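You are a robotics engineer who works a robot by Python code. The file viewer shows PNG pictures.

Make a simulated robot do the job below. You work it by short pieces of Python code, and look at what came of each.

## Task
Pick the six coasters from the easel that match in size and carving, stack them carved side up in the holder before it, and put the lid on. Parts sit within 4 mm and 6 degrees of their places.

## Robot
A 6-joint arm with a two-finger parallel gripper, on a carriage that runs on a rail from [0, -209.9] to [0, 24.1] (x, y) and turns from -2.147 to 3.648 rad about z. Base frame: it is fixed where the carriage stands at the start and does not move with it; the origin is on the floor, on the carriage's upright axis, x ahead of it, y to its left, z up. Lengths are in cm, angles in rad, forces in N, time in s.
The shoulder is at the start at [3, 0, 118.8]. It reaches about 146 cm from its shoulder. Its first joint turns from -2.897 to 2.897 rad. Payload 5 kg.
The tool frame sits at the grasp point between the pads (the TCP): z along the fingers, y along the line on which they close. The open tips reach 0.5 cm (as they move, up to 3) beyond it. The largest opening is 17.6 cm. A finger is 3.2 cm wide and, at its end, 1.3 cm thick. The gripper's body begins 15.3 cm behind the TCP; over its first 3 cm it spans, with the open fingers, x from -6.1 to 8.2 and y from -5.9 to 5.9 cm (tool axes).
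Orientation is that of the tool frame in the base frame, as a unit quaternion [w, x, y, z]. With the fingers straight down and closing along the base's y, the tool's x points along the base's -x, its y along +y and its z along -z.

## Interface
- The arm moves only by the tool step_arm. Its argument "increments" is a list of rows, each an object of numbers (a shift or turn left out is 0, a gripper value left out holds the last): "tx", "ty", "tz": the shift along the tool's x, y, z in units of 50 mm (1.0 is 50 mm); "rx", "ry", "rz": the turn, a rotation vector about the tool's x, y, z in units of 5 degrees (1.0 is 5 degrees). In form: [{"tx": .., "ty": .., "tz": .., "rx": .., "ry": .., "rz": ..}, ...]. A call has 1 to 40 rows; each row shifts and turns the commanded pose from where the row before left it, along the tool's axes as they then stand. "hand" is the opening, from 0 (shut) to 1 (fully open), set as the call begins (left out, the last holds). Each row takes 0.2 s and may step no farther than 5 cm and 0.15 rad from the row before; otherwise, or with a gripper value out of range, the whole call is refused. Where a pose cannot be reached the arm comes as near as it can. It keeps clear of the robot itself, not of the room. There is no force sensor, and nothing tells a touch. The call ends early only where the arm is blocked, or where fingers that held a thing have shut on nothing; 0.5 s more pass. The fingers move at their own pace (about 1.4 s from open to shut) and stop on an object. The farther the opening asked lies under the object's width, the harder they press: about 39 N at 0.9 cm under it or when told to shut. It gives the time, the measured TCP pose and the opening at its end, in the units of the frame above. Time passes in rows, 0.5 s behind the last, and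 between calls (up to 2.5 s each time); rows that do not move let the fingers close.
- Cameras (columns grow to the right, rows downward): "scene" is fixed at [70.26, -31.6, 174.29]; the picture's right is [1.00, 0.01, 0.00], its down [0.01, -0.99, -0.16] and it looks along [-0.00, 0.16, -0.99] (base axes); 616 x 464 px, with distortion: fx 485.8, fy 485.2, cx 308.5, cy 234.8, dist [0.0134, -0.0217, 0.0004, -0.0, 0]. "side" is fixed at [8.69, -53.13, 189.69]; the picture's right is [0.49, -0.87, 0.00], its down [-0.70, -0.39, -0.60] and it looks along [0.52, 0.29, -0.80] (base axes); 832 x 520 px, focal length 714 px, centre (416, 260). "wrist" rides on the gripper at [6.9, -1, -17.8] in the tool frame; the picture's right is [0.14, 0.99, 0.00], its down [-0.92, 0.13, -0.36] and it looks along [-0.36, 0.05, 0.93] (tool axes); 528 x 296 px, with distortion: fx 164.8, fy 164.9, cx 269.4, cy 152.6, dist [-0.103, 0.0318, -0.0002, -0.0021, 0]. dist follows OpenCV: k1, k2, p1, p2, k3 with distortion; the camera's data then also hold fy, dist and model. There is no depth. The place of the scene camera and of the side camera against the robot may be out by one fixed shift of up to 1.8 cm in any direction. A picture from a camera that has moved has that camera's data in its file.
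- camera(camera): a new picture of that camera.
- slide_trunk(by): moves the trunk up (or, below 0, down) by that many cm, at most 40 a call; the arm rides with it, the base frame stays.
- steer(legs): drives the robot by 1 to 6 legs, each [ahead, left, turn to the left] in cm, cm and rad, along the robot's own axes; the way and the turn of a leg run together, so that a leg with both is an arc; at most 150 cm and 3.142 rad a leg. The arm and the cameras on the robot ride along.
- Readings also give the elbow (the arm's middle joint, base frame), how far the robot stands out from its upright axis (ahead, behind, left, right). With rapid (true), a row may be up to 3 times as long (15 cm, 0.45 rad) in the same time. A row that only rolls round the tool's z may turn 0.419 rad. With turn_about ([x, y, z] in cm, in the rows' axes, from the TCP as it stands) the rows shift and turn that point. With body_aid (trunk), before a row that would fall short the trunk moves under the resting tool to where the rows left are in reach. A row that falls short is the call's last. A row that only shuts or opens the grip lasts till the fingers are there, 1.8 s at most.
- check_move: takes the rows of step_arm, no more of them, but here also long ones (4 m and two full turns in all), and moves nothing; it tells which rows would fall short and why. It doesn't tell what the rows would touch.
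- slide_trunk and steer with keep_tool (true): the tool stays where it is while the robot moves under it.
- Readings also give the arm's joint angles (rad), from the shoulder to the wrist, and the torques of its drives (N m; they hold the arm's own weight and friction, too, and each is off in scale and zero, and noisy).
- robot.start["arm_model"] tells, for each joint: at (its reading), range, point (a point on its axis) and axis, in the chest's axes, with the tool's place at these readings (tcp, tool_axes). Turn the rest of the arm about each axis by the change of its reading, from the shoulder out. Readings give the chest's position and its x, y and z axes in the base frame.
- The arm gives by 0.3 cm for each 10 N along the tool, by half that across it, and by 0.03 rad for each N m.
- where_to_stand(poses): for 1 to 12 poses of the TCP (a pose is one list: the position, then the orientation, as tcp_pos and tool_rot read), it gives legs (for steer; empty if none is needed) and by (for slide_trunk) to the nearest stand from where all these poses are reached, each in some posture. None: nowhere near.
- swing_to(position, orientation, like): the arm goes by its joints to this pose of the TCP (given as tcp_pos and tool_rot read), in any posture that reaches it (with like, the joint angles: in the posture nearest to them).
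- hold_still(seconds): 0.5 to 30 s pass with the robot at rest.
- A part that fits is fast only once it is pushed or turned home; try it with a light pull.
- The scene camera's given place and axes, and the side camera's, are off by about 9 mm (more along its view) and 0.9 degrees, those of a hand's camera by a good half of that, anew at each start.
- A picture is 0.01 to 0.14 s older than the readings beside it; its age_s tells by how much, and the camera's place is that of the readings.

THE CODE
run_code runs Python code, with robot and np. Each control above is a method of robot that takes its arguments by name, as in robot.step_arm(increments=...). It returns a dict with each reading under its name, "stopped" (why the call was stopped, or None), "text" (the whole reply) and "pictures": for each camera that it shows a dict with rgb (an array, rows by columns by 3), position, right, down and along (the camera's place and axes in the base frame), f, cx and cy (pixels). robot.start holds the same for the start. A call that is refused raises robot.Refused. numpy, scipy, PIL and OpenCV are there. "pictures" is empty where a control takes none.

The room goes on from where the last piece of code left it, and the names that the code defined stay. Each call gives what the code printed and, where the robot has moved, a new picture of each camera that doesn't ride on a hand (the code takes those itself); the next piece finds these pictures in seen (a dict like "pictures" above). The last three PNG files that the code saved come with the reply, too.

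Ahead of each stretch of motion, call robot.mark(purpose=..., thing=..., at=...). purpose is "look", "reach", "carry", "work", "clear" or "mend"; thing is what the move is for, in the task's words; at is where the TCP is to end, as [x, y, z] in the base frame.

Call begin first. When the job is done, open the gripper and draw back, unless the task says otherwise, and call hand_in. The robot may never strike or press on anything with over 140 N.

Request:
begin()

```text
The code runs in /workdir/runs/start0.
t: 0.0
tcp_pos: [82.37, 2.64, 112.77]
tool_rot: [0.001, 0.0, 1.0, -0.001]
width: 17.61
joint angles: [-0.033, 0.576, 0.0, 1.641, 0.0, 0.923, 0.033]
joint torques: [-4.19, -61.99, 0.33, -20.37, 0.73, 0.11, 0.18]
elbow: [42.2, 1.46, 170.84]
trunk travel left (down, up): [-15.5, 19.5]
robot x, y, heading: [0.17, 0.17, -0.001]
stands out: [88.5, 24.7, 47.1, 232.9]
chest position: [0.08, 0.0, 118.88]
chest axes: [[1.0, 0.0, 0.0], [0.0, 1.0, 0.0], [0.0, 0.0, 1.0]]
at 0 s; pictures: scene, side
```

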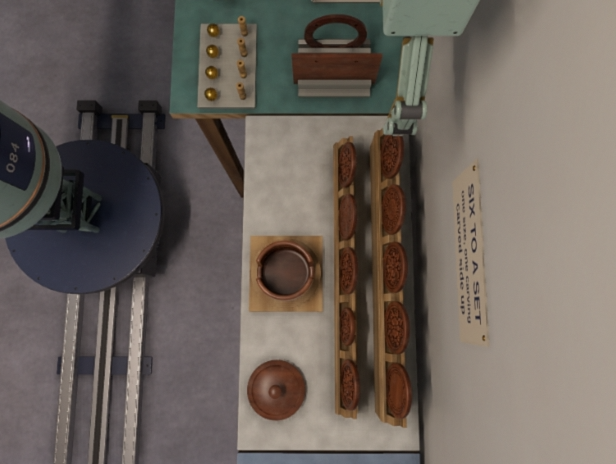

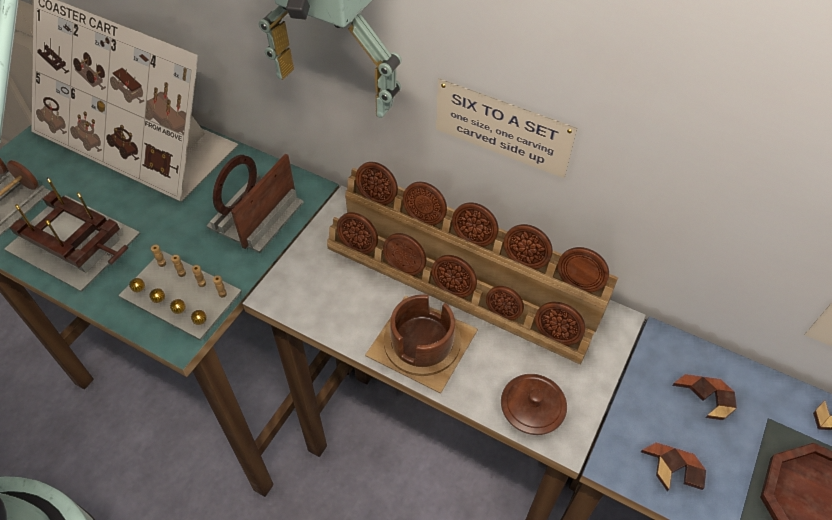

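```python
from PIL import Image
import cv2
s=robot.start
print({k:v for k,v in s.items() if k!='pictures'})
for k,p in s['pictures'].items():
    print(k,{a:b for a,b in p.items() if a!='rgb'})
def crop(p,box,sc,name):
    im=Image.fromarray(p['rgb'] if isinstance(p,dict) else p).crop(box)
    im=im.resize((im.width*sc,im.height*sc),Image.BICUBIC); im.save(name)
crop(s['pictures']['side'],(310,140,640,450),4,'side.png')
crop(s['pictures']['scene'],(230,110,440,440),4,'scene.png')
w=robot.camera(camera='wrist')
print({a:b for a,b in w['pictures']['wrist'].items() if a!='rgb'})
crop(w['pictures']['wrist'],(0,0,528,296),2,'wrist.png')
```

```text
{'stopped': None, 'text': 't: 0.0\ntcp_pos: [82.37, 2.64, 112.77]\ntool_rot: [0.001, 0.0, 1.0, -0.001]\nwidth: 17.61\njoint angles: [-0.033, 0.576, 0.0, 1.641, 0.0, 0.923, 0.033]\njoint torques: [-4.19, -61.99, 0.33, -20.37, 0.73, 0.11, 0.18]\nelbow: [42.2, 1.46, 170.84]\ntrunk travel left (down, up): [-15.5, 19.5]\nrobot x, y, heading: [0.17, 0.17, -0.001]\nstands out: [88.5, 24.7, 47.1, 232.9]\nchest position: [0.08, 0.0, 118.88]\nchest axes: [[1.0, 0.0, 0.0], [0.0, 1.0, 0.0], [0.0, 0.0, 1.0]]', 't': 0.0, 'tcp_pos': [82.37, 2.64, 112.77], 'tool_rot': [0.001, 0.0, 1.0, -0.001], 'width': 17.61, 'joint angles': [-0.033, 0.576, 0.0, 1.641, 0.0, 0.923, 0.033], 'joint torques': [-4.19, -61.99, 0.33, -20.37, 0.73, 0.11, 0.18], 'elbow': [42.2, 1.46, 170.84], 'trunk travel left (down, up)': [-15.5, 19.5], 'robot x, y, heading': [0.17, 0.17, -0.001], 'stands out': [88.5, 24.7, 47.1, 232.9], 'chest position': [0.08, 0.0, 118.88], 'chest axes': [[1.0, 0.0, 0.0], [0.0, 1.0, 0.0], [0.0, 0.0, 1.0]], 'arm_model': {'at': [-0.03316, 0.57683, 0.0, 1.64096, 0.0, 0.9238, 0.03316], 'range': [[-2.86234, 2.86234], [-1.46608, 2.05949], [0.0, 0.0], [0.03491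, 2.56563], [-2.86234, 2.86234], [-2.00713, 2.00713], [-3.00197, 3.00197]], 'point': [[3.0, 0.0, -17.8], [3.0, 0.0, 0.0], [13.62, 0.35, 16.33], [42.18, 1.3, 51.99], [56.89, 1.79, 46.51], [82.4, 2.63, 27.23], [82.4, 2.63, 20.23]], 'axis': [[0.0, 0.0, -1.0], [-0.0331, 0.9995, 0.0], [0.0, 0.0, 0.0], [-0.0331, 0.9995, 0.0], [0.7975, 0.0264, -0.6028], [-0.0331, 0.9995, 0.0], [0.0, 0.0, -1.0]], 'slides': [False, False, False, False, False, False, False], 'tcp': [82.4, 2.63, -6.07], 'tool_axes': [[-1.0, 0.0, 0.0], [0.0, 1.0, 0.0], [0.0, 0.0, -1.0]]}}
scene {'position': array([ 70.26, -31.6 , 174.29]), 'right': array([1.    , 0.0081, 0.    ]), 'down': array([ 0.008 , -0.9866, -0.1628]), 'along': array([-0.0013,  0.1628, -0.9867]), 'f': 485.8, 'cx': 308.5, 'cy': 234.8, 'fy': 485.2, 'dist': array([ 0.0134, -0.0217,  0.0004, -0.    ,  0.    ]), 'model': 'radial', 'age_s': 0.072}
wrist {'position': array([ 75.45,   1.67, 130.39]), 'right': array([-0.1381,  0.9904,  0.0012]), 'down': array([0.923 , 0.1283, 0.3627]), 'along': array([ 0.3592,  0.0513, -0.9319]), 'f': 164.8, 'cx': 269.4, 'cy': 152.6, 'fy': 164.9, 'dist': array([-0.103 ,  0.0318, -0.0002, -0.0021,  0.    ]), 'model': 'radial', 'age_s': 0.048}
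side {'position': array([  8.69, -53.13, 189.69]), 'right': array([ 0.4884, -0.8726,  0.    ]), 'down': array([-0.6999, -0.3917, -0.5972]), 'along': array([ 0.5212,  0.2917, -0.8021]), 'f': 714.3, 'cx': 416.0, 'cy': 260.0, 'age_s': 0.085}
{'position': array([ 75.45,   1.67, 130.39]), 'right': array([-0.1381,  0.9904,  0.0012]), 'down': array([0.923 , 0.1283, 0.3627]), 'along': array([ 0.3592,  0.0513, -0.9319]), 'f': 164.8, 'cx': 269.4, 'cy': 152.6, 'fy': 164.9, 'dist': array([-0.103 ,  0.0318, -0.0002, -0.0021,  0.    ]), 'model': 'radial', 'age_s': 0.048}
at 0 s; pictures: side.png, scene.png, wrist.png
```

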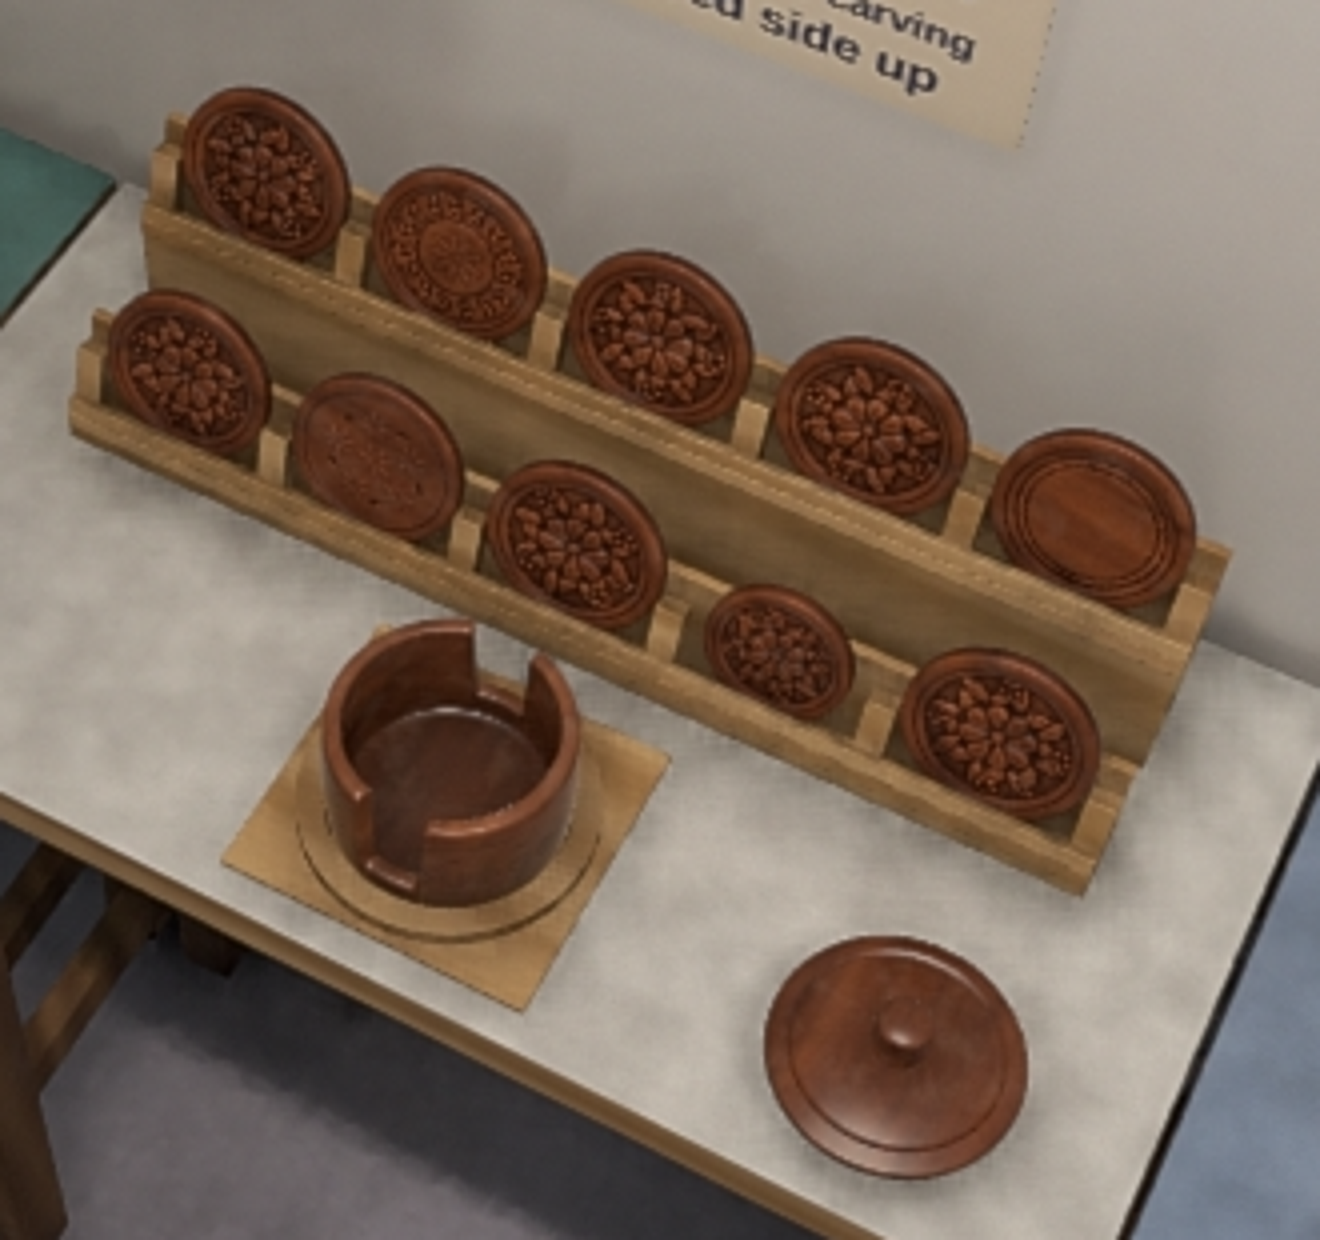

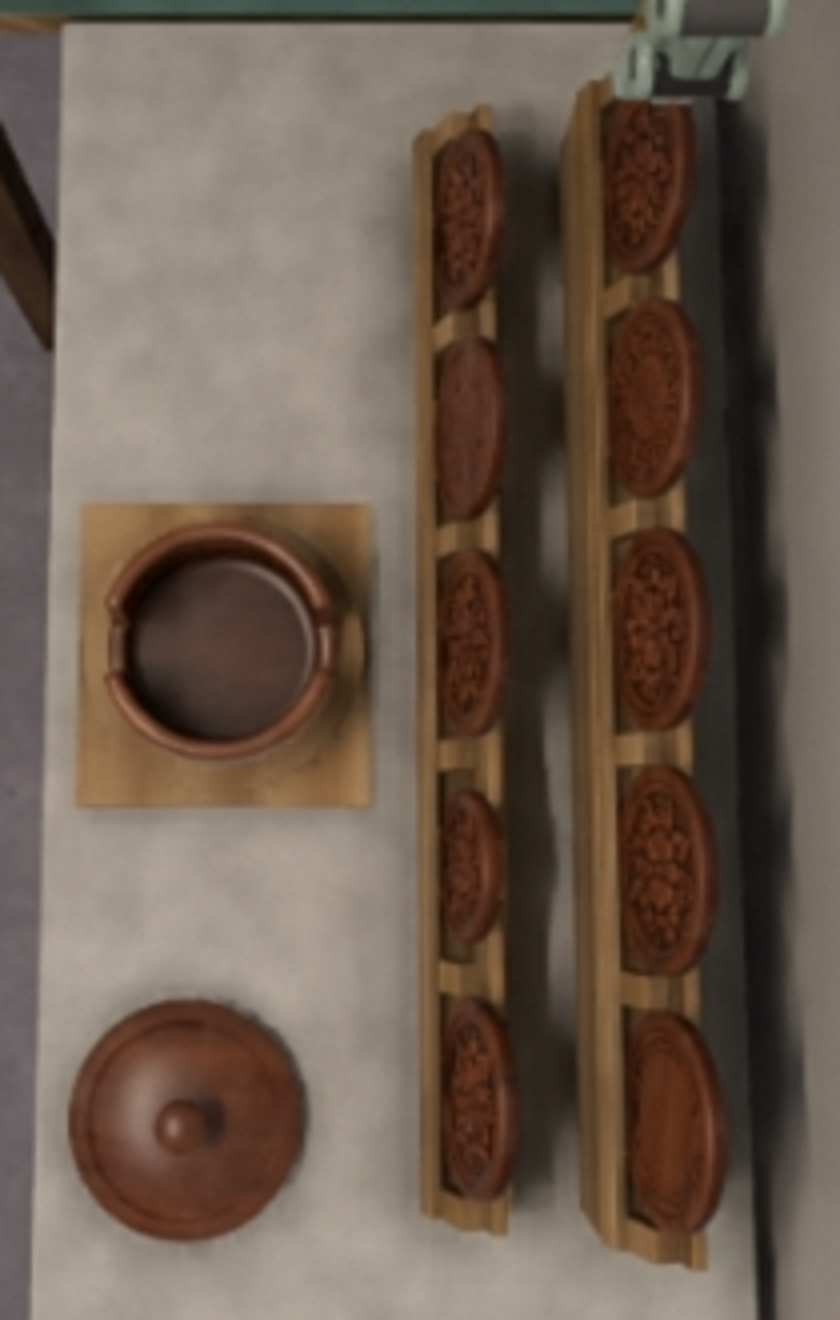

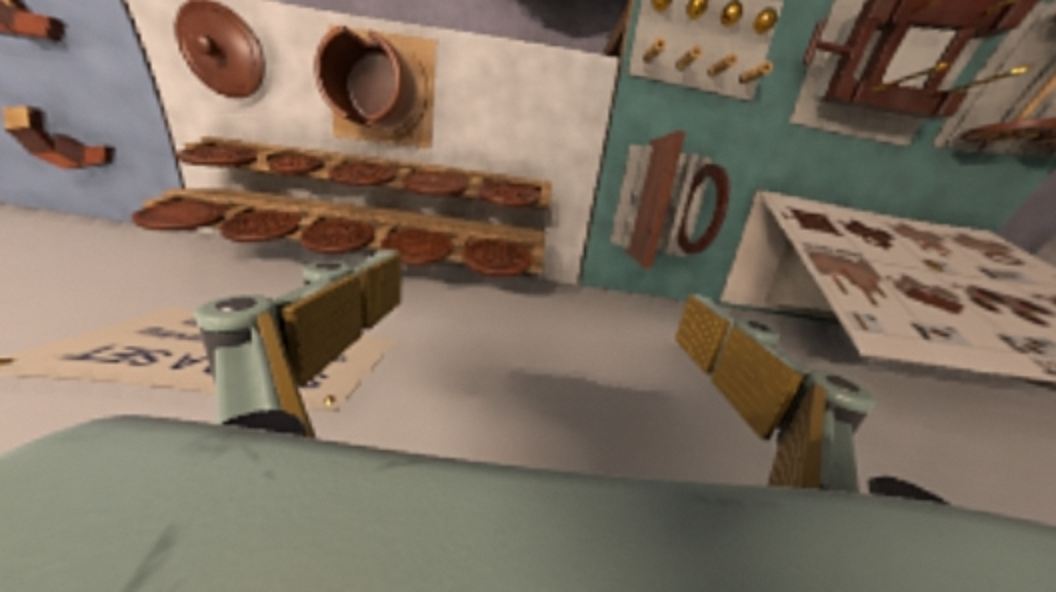

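```python
def grab(cam,n=6):
    ps=[robot.camera(camera=cam)['pictures'][cam] for i in range(n)]
    p=dict(ps[0]); st=np.stack([q['rgb'].astype(float) for q in ps]); p['rgb']=np.clip(st.mean(0)+.5,0,255).astype(np.uint8); p['sd']=st.std(0).mean()
    return p
P0={c:grab(c,4) for c in ['scene','side','wrist']}
print({c:P0[c]['sd'] for c in P0})
from PIL import ImageDraw
def zoom(p,box,sc,name=None,grid=10,gamma=0.7,pts=None,lines=None):
    a=p['rgb'] if isinstance(p,dict) else p
    a=(255*(a/255.)**gamma).astype(np.uint8)
    im=Image.fromarray(a).crop(box); im=im.resize((im.width*sc,im.height*sc),Image.LANCZOS)
    d=ImageDraw.Draw(im)
    T=lambda u,v:((u-box[0]+.5)*sc-.5,(v-box[1]+.5)*sc-.5)
    if grid:
        for u in range((box[0]//grid+1)*grid,box[2],grid):
            x,_=T(u,0); d.line([(x,0),(x,8)],fill=(255,255,0)); d.text((x+2,8),str(u),fill=(255,255,0))
            for v in range((box[1]//grid+1)*grid,box[3],grid):
                x,y=T(u,v); d.rectangle([x-.5,y-.5,x+.5,y+.5],fill=(0,255,255))
        for v in range((box[1]//grid+1)*grid,box[3],grid):
            _,y=T(0,v); d.line([(0,y),(8,y)],fill=(255,255,0)); d.text((10,y-5),str(v),fill=(255,255,0))
    if pts is not None:
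        for q in pts:
            x,y=T(*q); d.ellipse([x-2,y-2,x+2,y+2],outline=(0,255,0))
    if lines is not None:
        for L in lines:
            d.line([T(*q) for q in L],fill=(0,255,0))
    if name: im.save(name)
    return im
zoom(P0['side'],(320,150,490,310),8,'a.png')
zoom(P0['side'],(470,210,630,370),8,'b.png')
zoom(P0['side'],(355,280,490,400),9,'c.png')
```

```text
{'scene': np.float64(0.6029679140160726), 'side': np.float64(0.6150009411264863), 'wrist': np.float64(4.531052749467988)}
at 0 s; pictures: a.png, b.png, c.png
```

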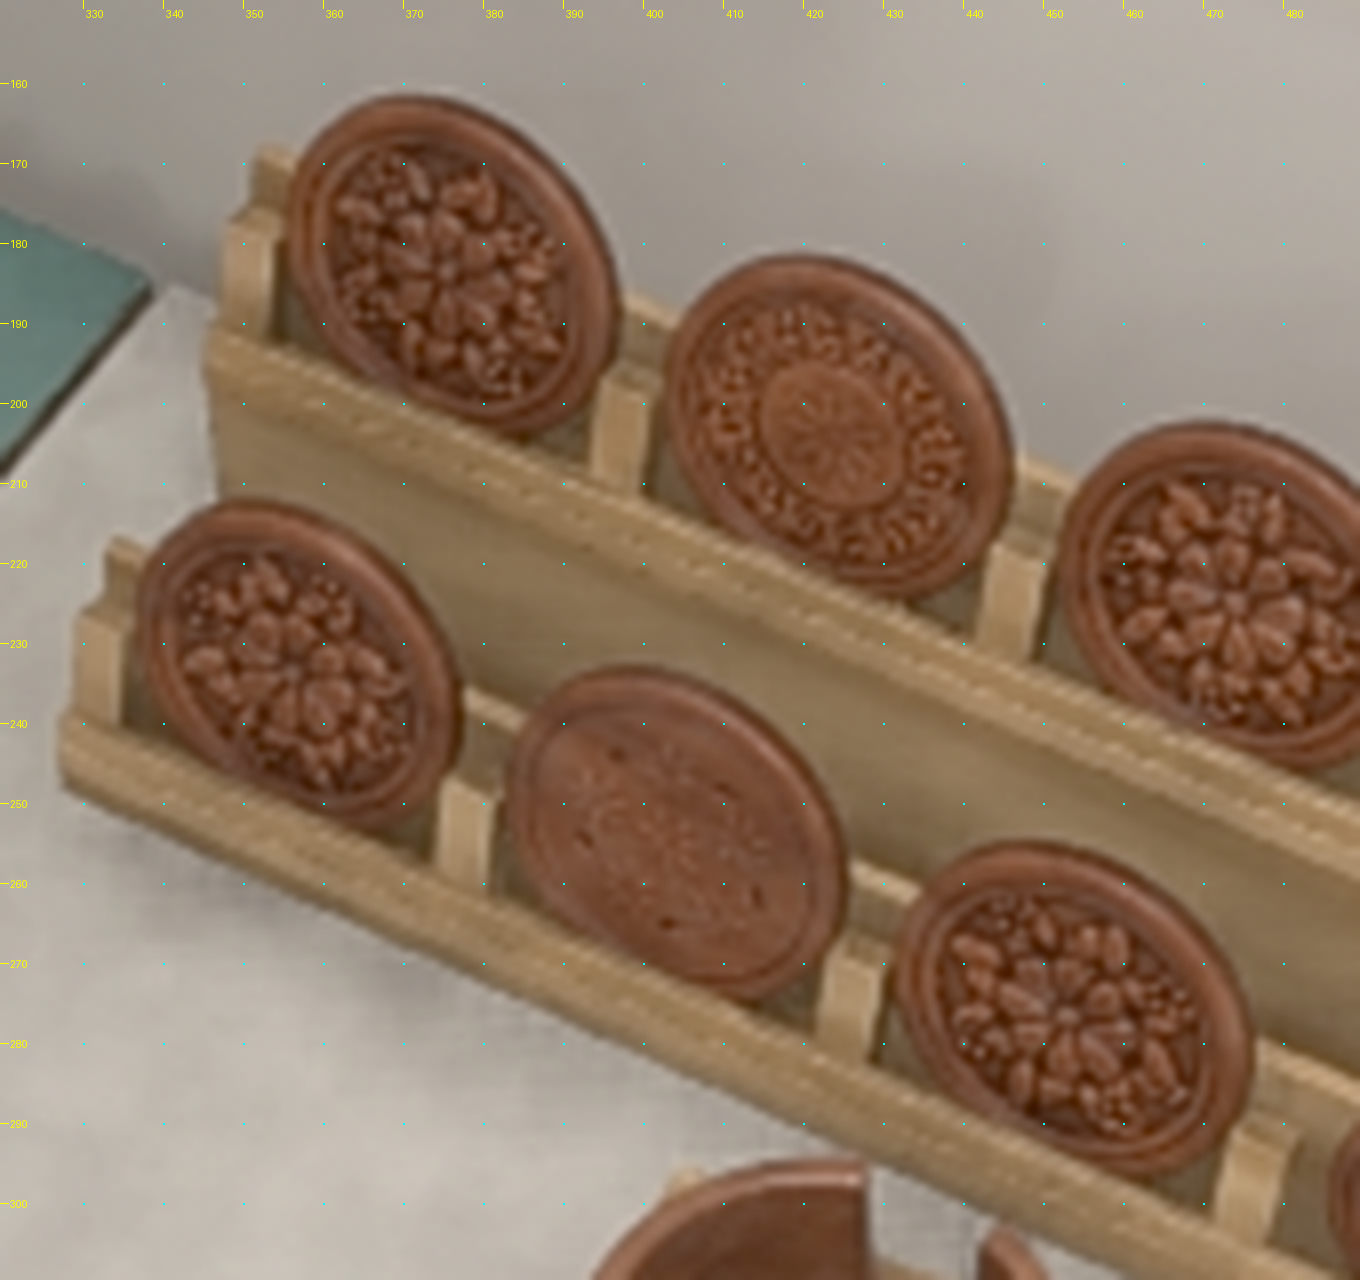

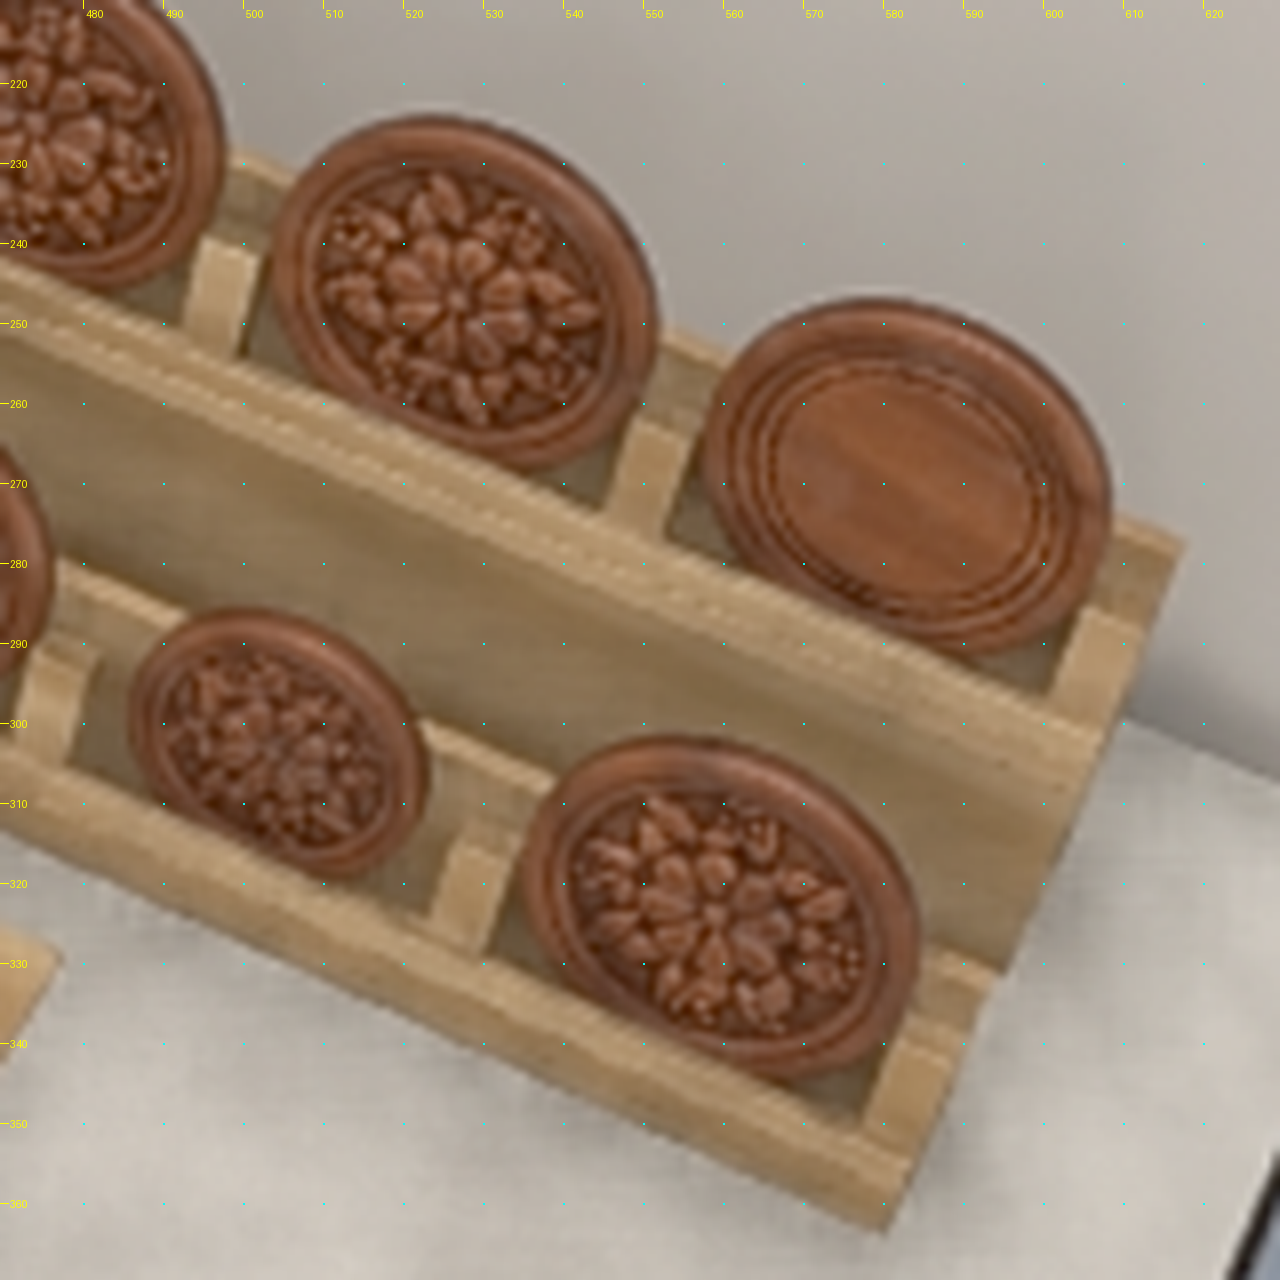

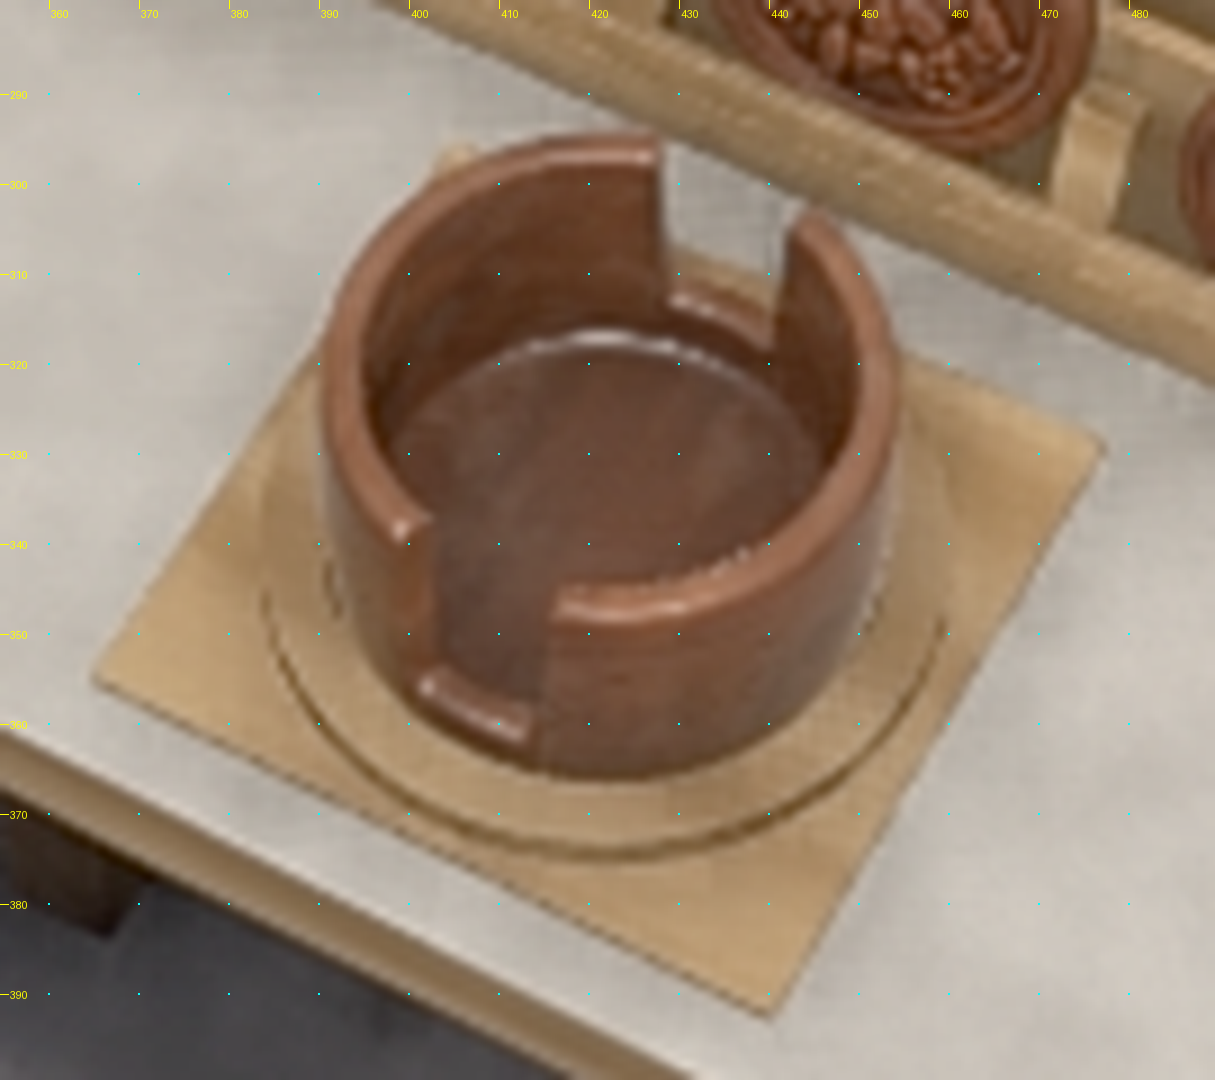

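```python
zoom(P0['scene'],(240,225,370,325),10,'a.png')
zoom(P0['scene'],(320,90,440,220),9,'b.png')
zoom(P0['scene'],(230,340,440,462),6,'c.png')
```

```text
at 0 s; pictures: a.png, b.png, c.png
```

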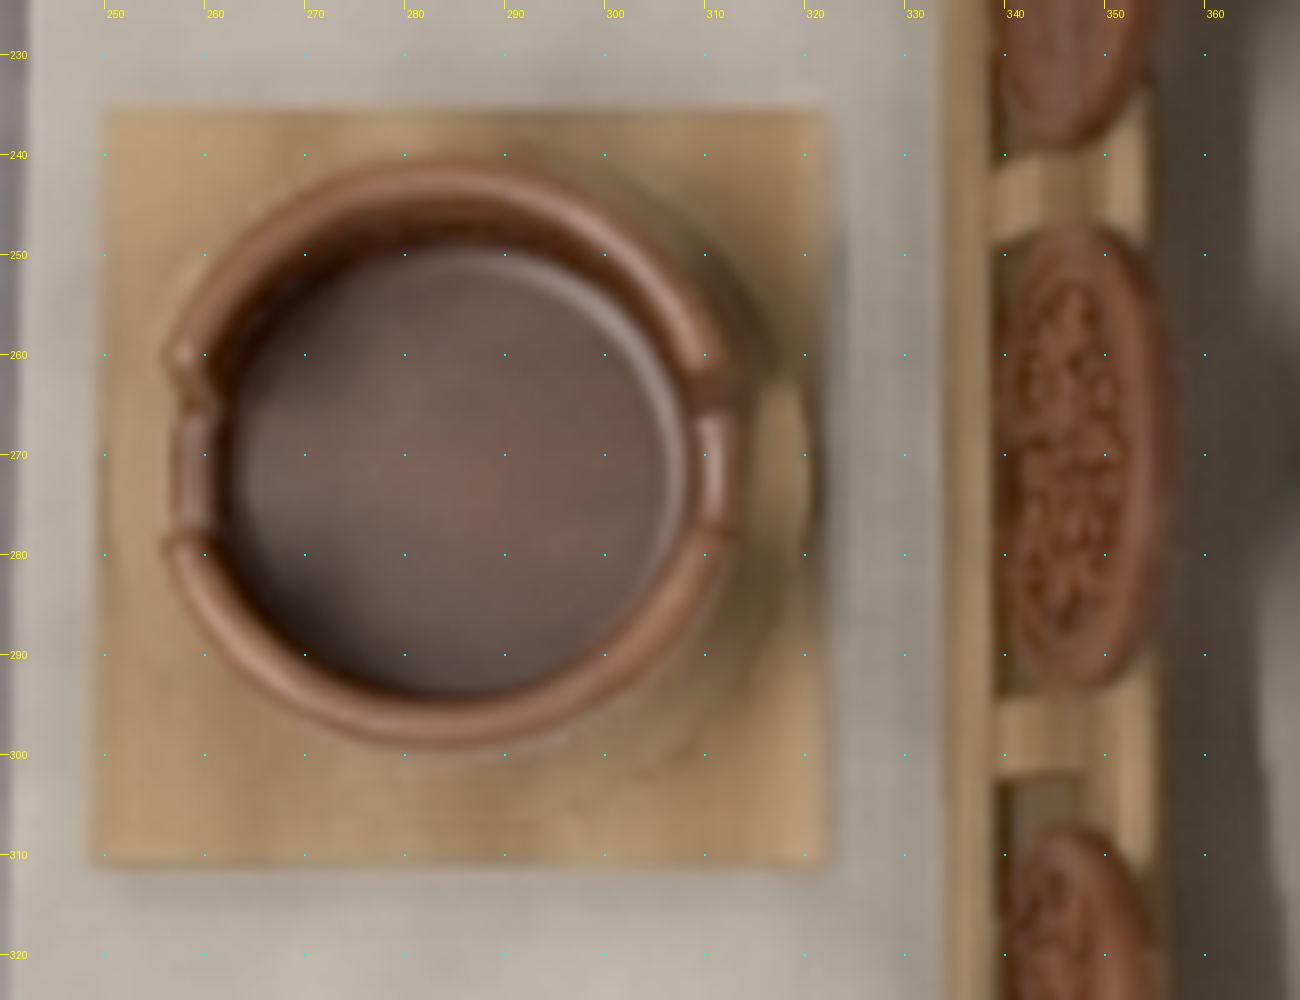

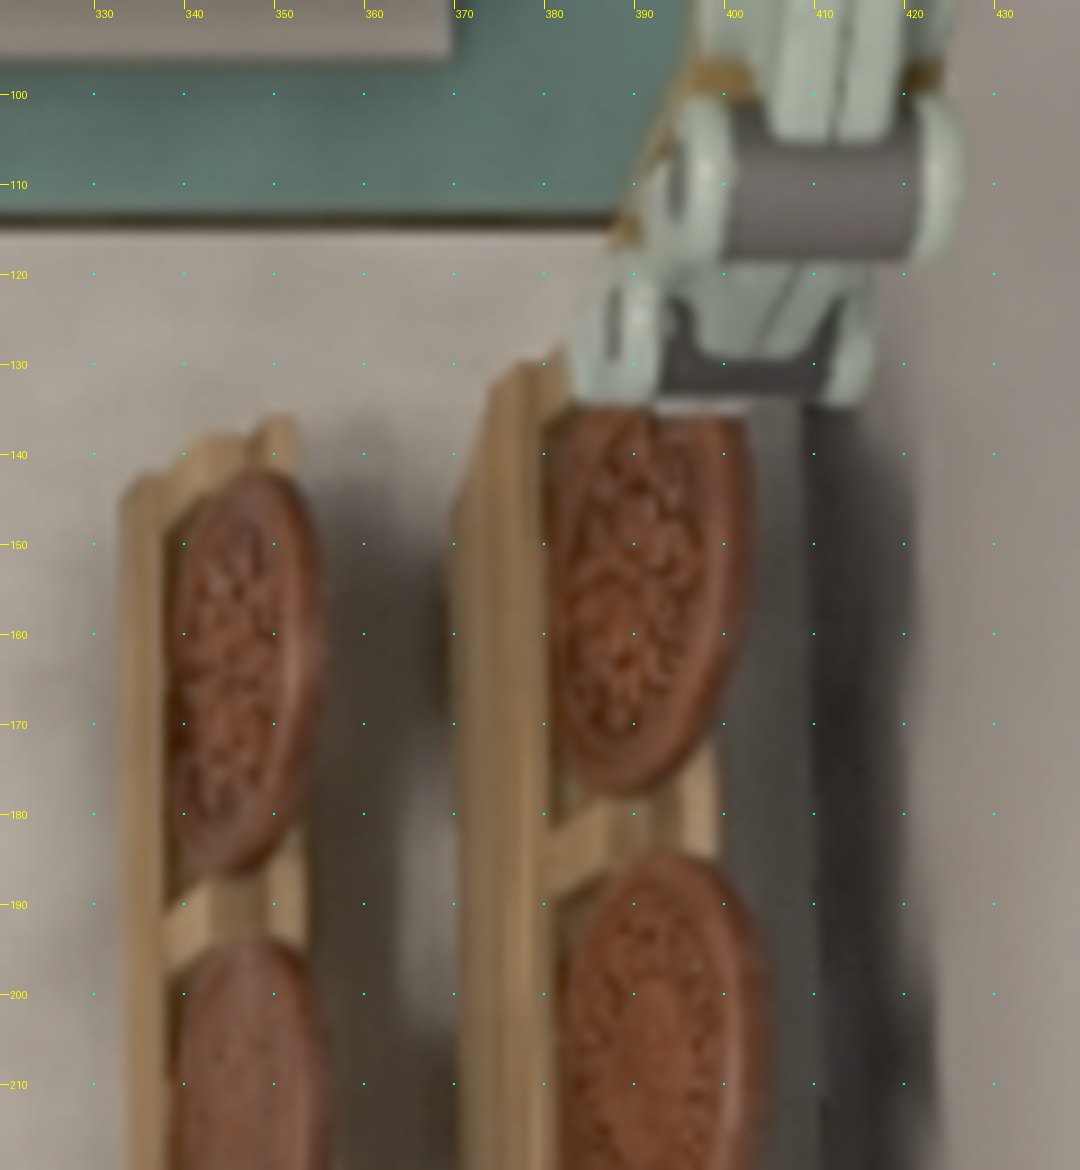

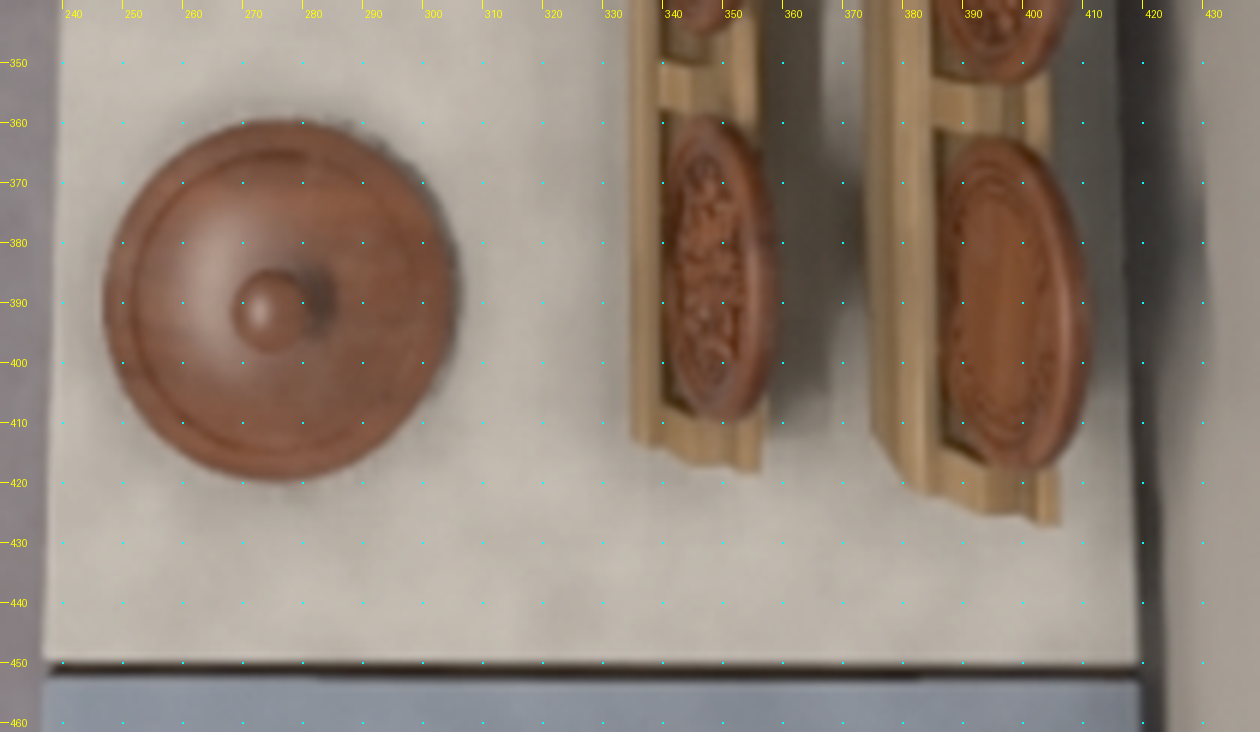

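```python
P0['wrist']=grab('wrist',10)
zoom(P0['wrist'],(55,0,200,130),9,'a.png')
zoom(P0['wrist'],(180,0,325,150),9,'b.png')
zoom(P0['side'],(240,0,420,130),8,'c.png')
```

```text
at 0 s; pictures: a.png, b.png, c.png
```

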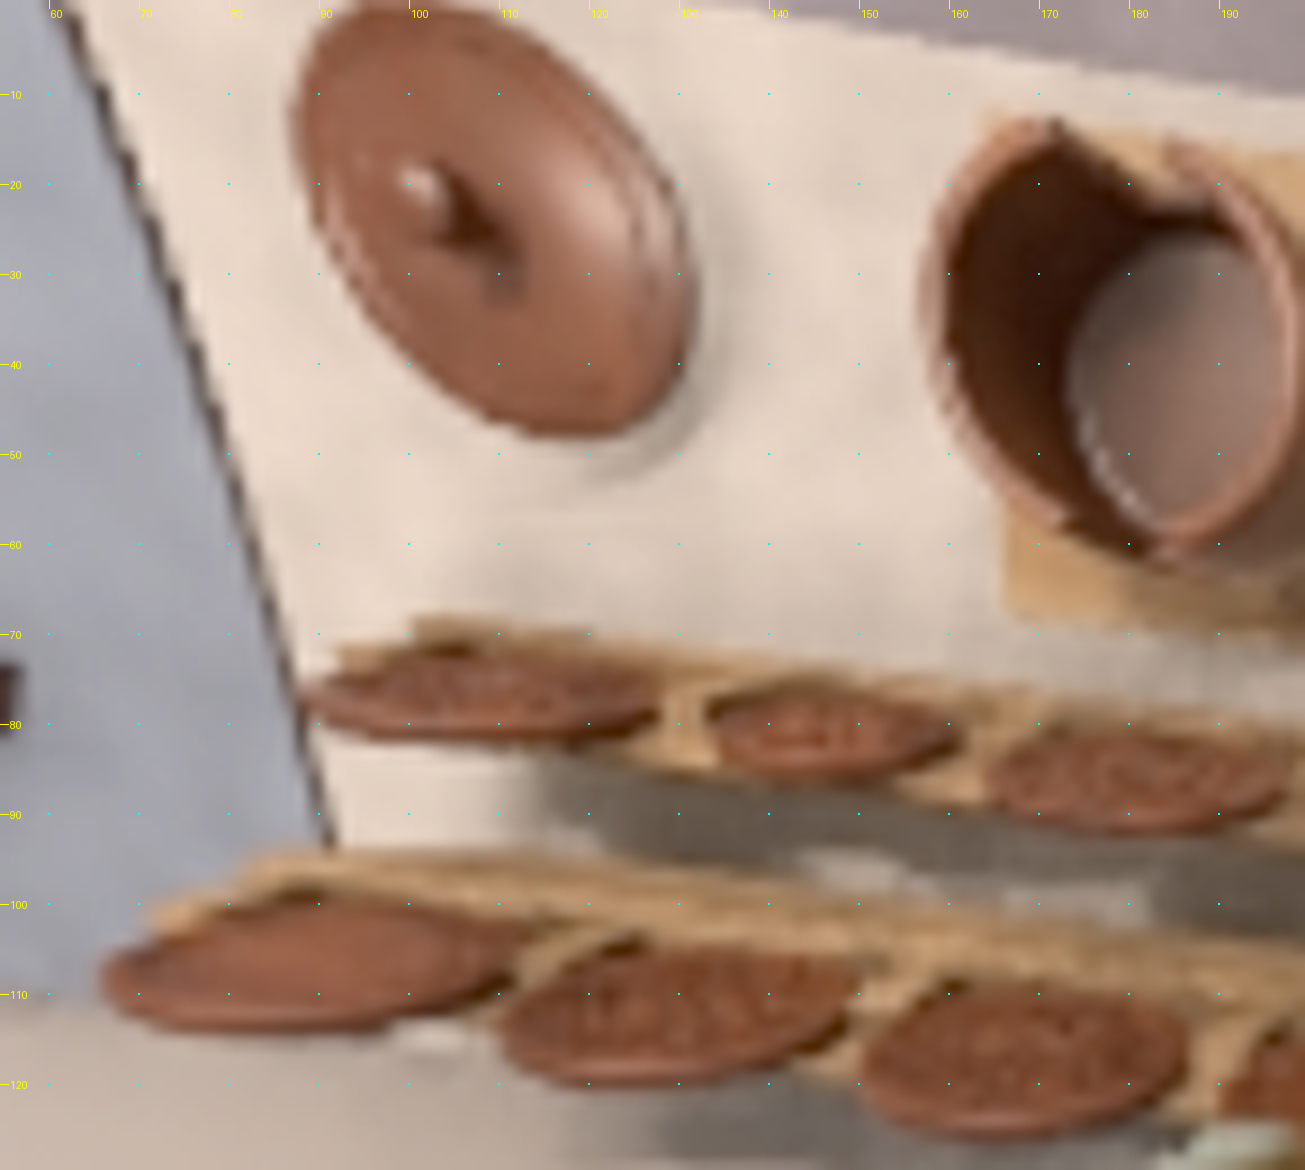

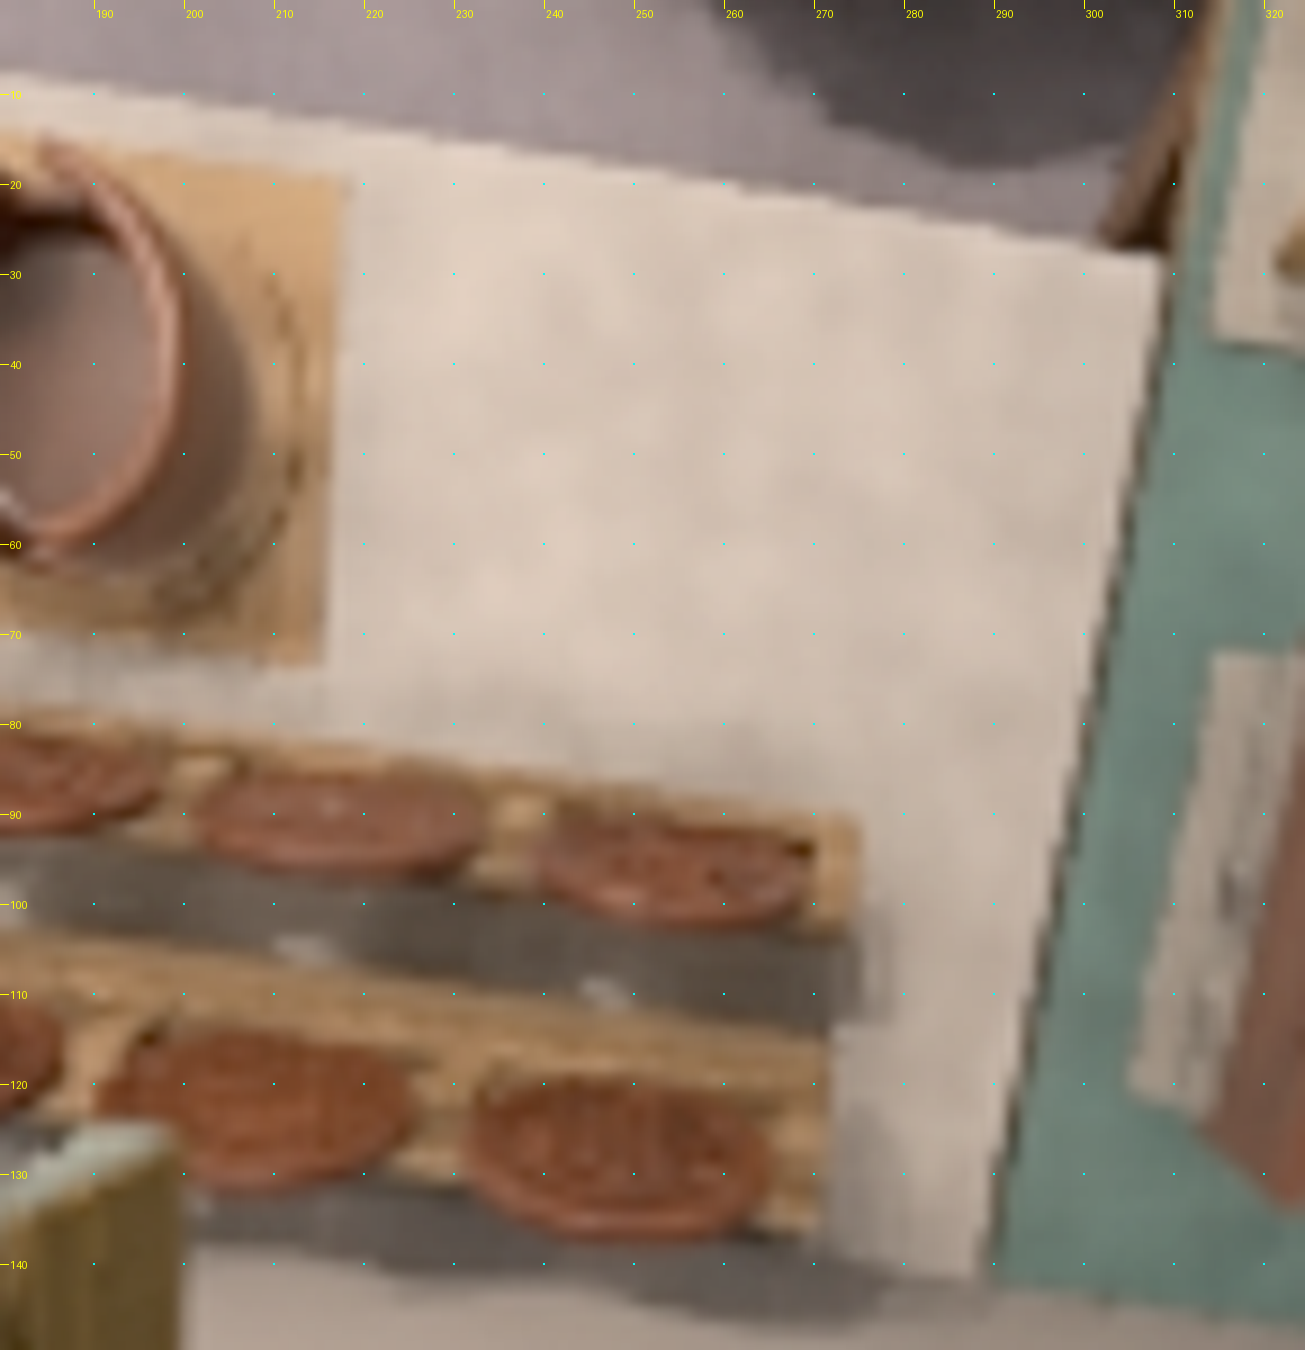

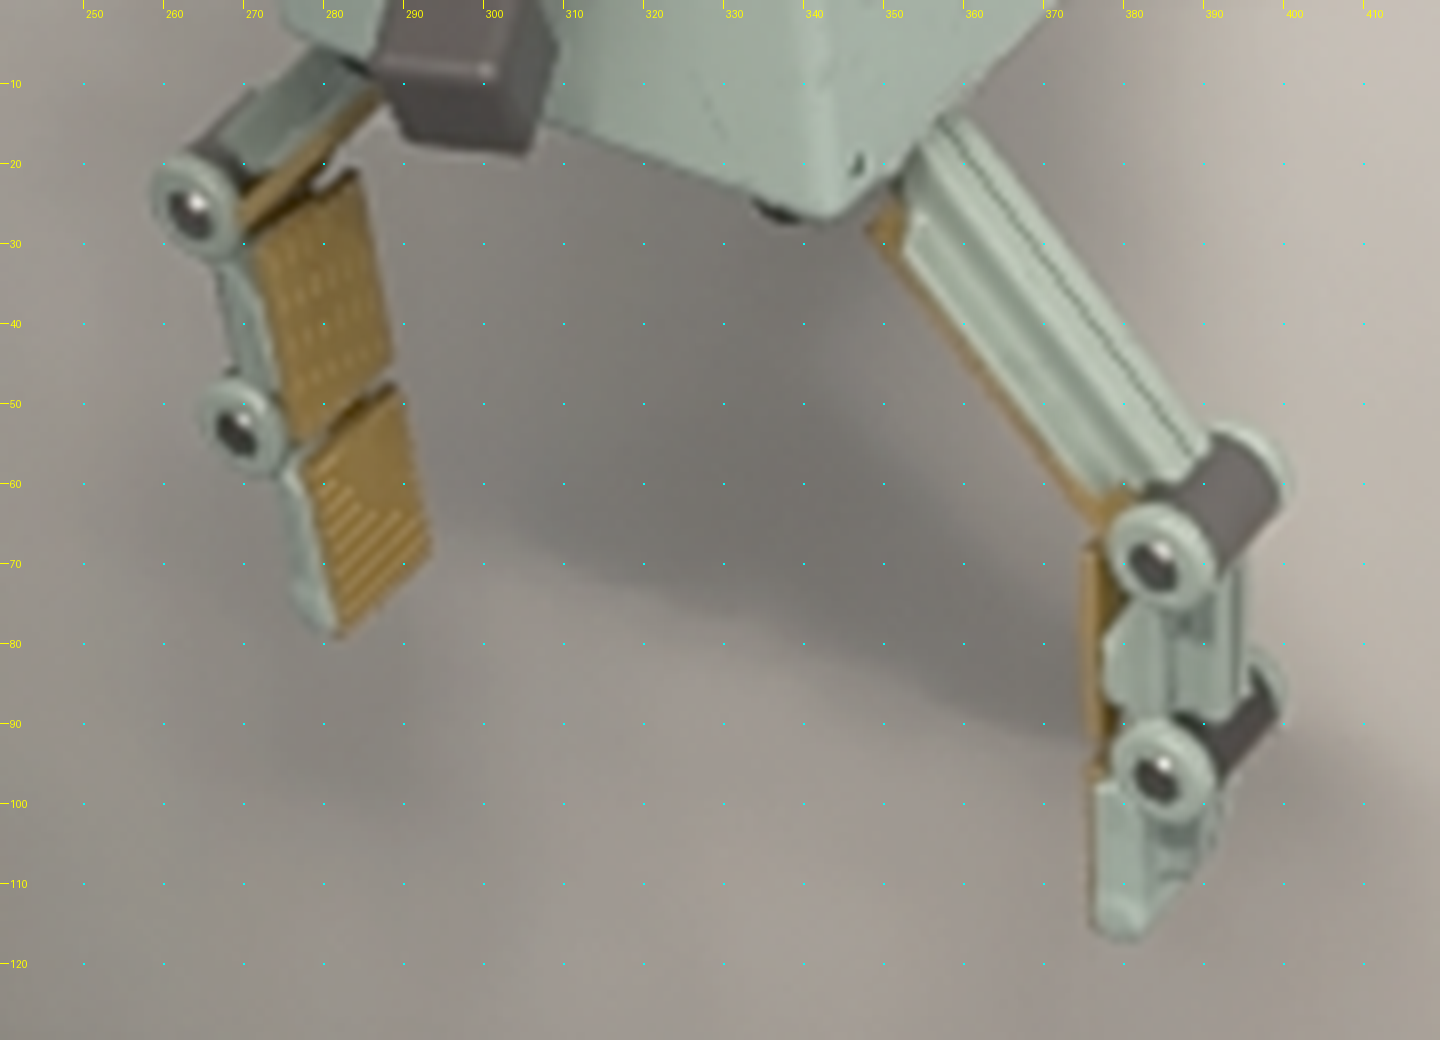

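```python
from scipy.spatial.transform import Rotation as Rot, Slerp
from scipy.optimize import least_squares
np.set_printoptions(precision=3,suppress=True,linewidth=160)
def cam_of(p):
    R=np.stack([p['right'],p['down'],p['along']],1).astype(float)
    U,_,Vt=np.linalg.svd(R); R=U@Vt
    return dict(C=np.array(p['position'],float),R=R,fx=p['f'],fy=p.get('fy',p['f']),cx=p['cx'],cy=p['cy'],d=np.array(p.get('dist',np.zeros(5)),float))
def proj(c,X):
    X=np.asarray(X,float); q=(X-c['C'])@c['R']
    x=q[...,0]/q[...,2]; y=q[...,1]/q[...,2]; k1,k2,p1,p2,k3=c['d']; r2=x*x+y*y
    f=1+k1*r2+k2*r2*r2+k3*r2**3
    xd=x*f+2*p1*x*y+p2*(r2+2*x*x); yd=y*f+p1*(r2+2*y*y)+2*p2*x*y
    return np.stack([c['fx']*xd+c['cx']-.5,c['fy']*yd+c['cy']-.5],-1)
def ray(c,uv):
    uv=np.asarray(uv,float); xd=(uv[...,0]+.5-c['cx'])/c['fx']; yd=(uv[...,1]+.5-c['cy'])/c['fy']
    x,y=xd.copy(),yd.copy(); k1,k2,p1,p2,k3=c['d']
    for i in range(40):
        r2=x*x+y*y; f=1+k1*r2+k2*r2*r2+k3*r2**3
        x,y=(xd-2*p1*x*y-p2*(r2+2*x*x))/f,(yd-p1*(r2+2*y*y)-2*p2*x*y)/f
    v=np.stack([x,y,np.ones_like(x)],-1)@c['R'].T
    return v/np.linalg.norm(v,axis=-1,keepdims=True)
def tri(obs):
    A=np.zeros((3,3));b=np.zeros(3)
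    for c,uv in obs:
        v=ray(c,uv);M=np.eye(3)-np.outer(v,v);A+=M;b+=M@c['C']
    X=np.linalg.solve(A,b)
    return X,[np.round(proj(c,X)-uv,1) for c,uv in obs]
def onplane(c,uv,n,d):
    v=ray(c,uv); n=np.array(n,float); t=(d-c['C']@n)/(v@n); return c['C']+np.asarray(t)[...,None]*v
C0={k:cam_of(P0[k]) for k in P0}
pts={
'boardFL':dict(scene=(250,235.5),side=(364.6,355),wrist=(218,19)),
'boardFR':dict(scene=(248.6,311.3),side=(440.3,392.3),wrist=(163.5,12.3)),
'boardBR':dict(scene=(322.4,311.3),side=(477.5,329),wrist=(166.3,68)),
'boardBL':dict(scene=(322.3,235.5),side=(404.5,295),wrist=(215.5,73.8)),
'knob':dict(scene=(274.8,391.2),side=(536,395.5),wrist=(103,21.5)),
'f_backL':dict(scene=(348.5,135.8),side=(332.8,218.5)),
'f_backR':dict(scene=(356.4,418.3),side=(594.5,331.2)),
'b_backR':dict(scene=(406.2,427.2),side=(617.7,277.5),wrist=(71,102.5)),
'f_botR':dict(scene=(334.7,413),side=(580.3,363.5),wrist=(100.5,68)),
'f_botL':dict(scene=(333,144.5),side=(327.3,247.5),wrist=(275,90)),
}
for k,o in pts.items():
    print(k,*tri([(C0[c],o[c]) for c in o]), tri([(C0[c],o[c]) for c in ['scene','side']])[0])
zoom(P0['side'],(100,220,270,350),8,'a.png')
zoom(P0['scene'],(160,5,300,130),9,'b.png')
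zoom(P0['wrist'],(290,0,420,130),9,'c.png')
```

```text
boardFL [ 58.601 -15.131  77.057] [array([ 1.2, -3.7]), array([1.7, 2.3]), array([-1.3, -0.7])] [ 58.37  -15.607  78.395]
boardFR [ 58.761 -30.346  77.057] [array([ 1.3, -3.8]), array([1.7, 2.4]), array([-1.6, -0.7])] [ 58.529 -30.633  78.493]
boardBR [ 73.228 -30.287  77.148] [array([ 0.7, -3.5]), array([1.4, 2.1]), array([-1.3,  0. ])] [ 72.905 -30.559  78.472]
boardBL [ 73.177 -15.036  77.247] [array([ 0.8, -3.8]), array([1.8, 2.1]), array([-1.1, -0.2])] [ 72.823 -15.488  78.509]
knob [ 64.335 -45.009  80.104] [array([ 0.9, -4.2]), array([-0.2,  3.7]), array([-3.3,  0.6])] [ 64.191 -45.196  81.879]
f_backL [77.694  3.065 84.763] [array([-0.6, -2.6]), array([2.5, 1. ])] [77.694  3.065 84.763]
f_backR [ 78.805 -49.287  84.5  ] [array([-0.7, -1.7]), array([ 1.8, -0. ])] [ 78.805 -49.287  84.5  ]
b_backR [ 86.078 -49.131  89.676] [array([-3.5, -4.7]), array([-0.9,  5.5]), array([-4.3,  4.9])] [ 86.199 -49.22   91.248]
f_botR [ 75.403 -49.389  78.48 ] [array([-0.2, -2.6]), array([2.7, 0.3]), array([-0.3, -0.4])] [ 75.24  -49.374  78.833]
f_botL [75.29   3.616 78.083] [array([ 0.7, -2. ]), array([2. , 0.9]), array([ 0.1, -0.8])] [75.036  3.419 78.545]
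at 0 s; pictures: a.png, b.png, c.png
```

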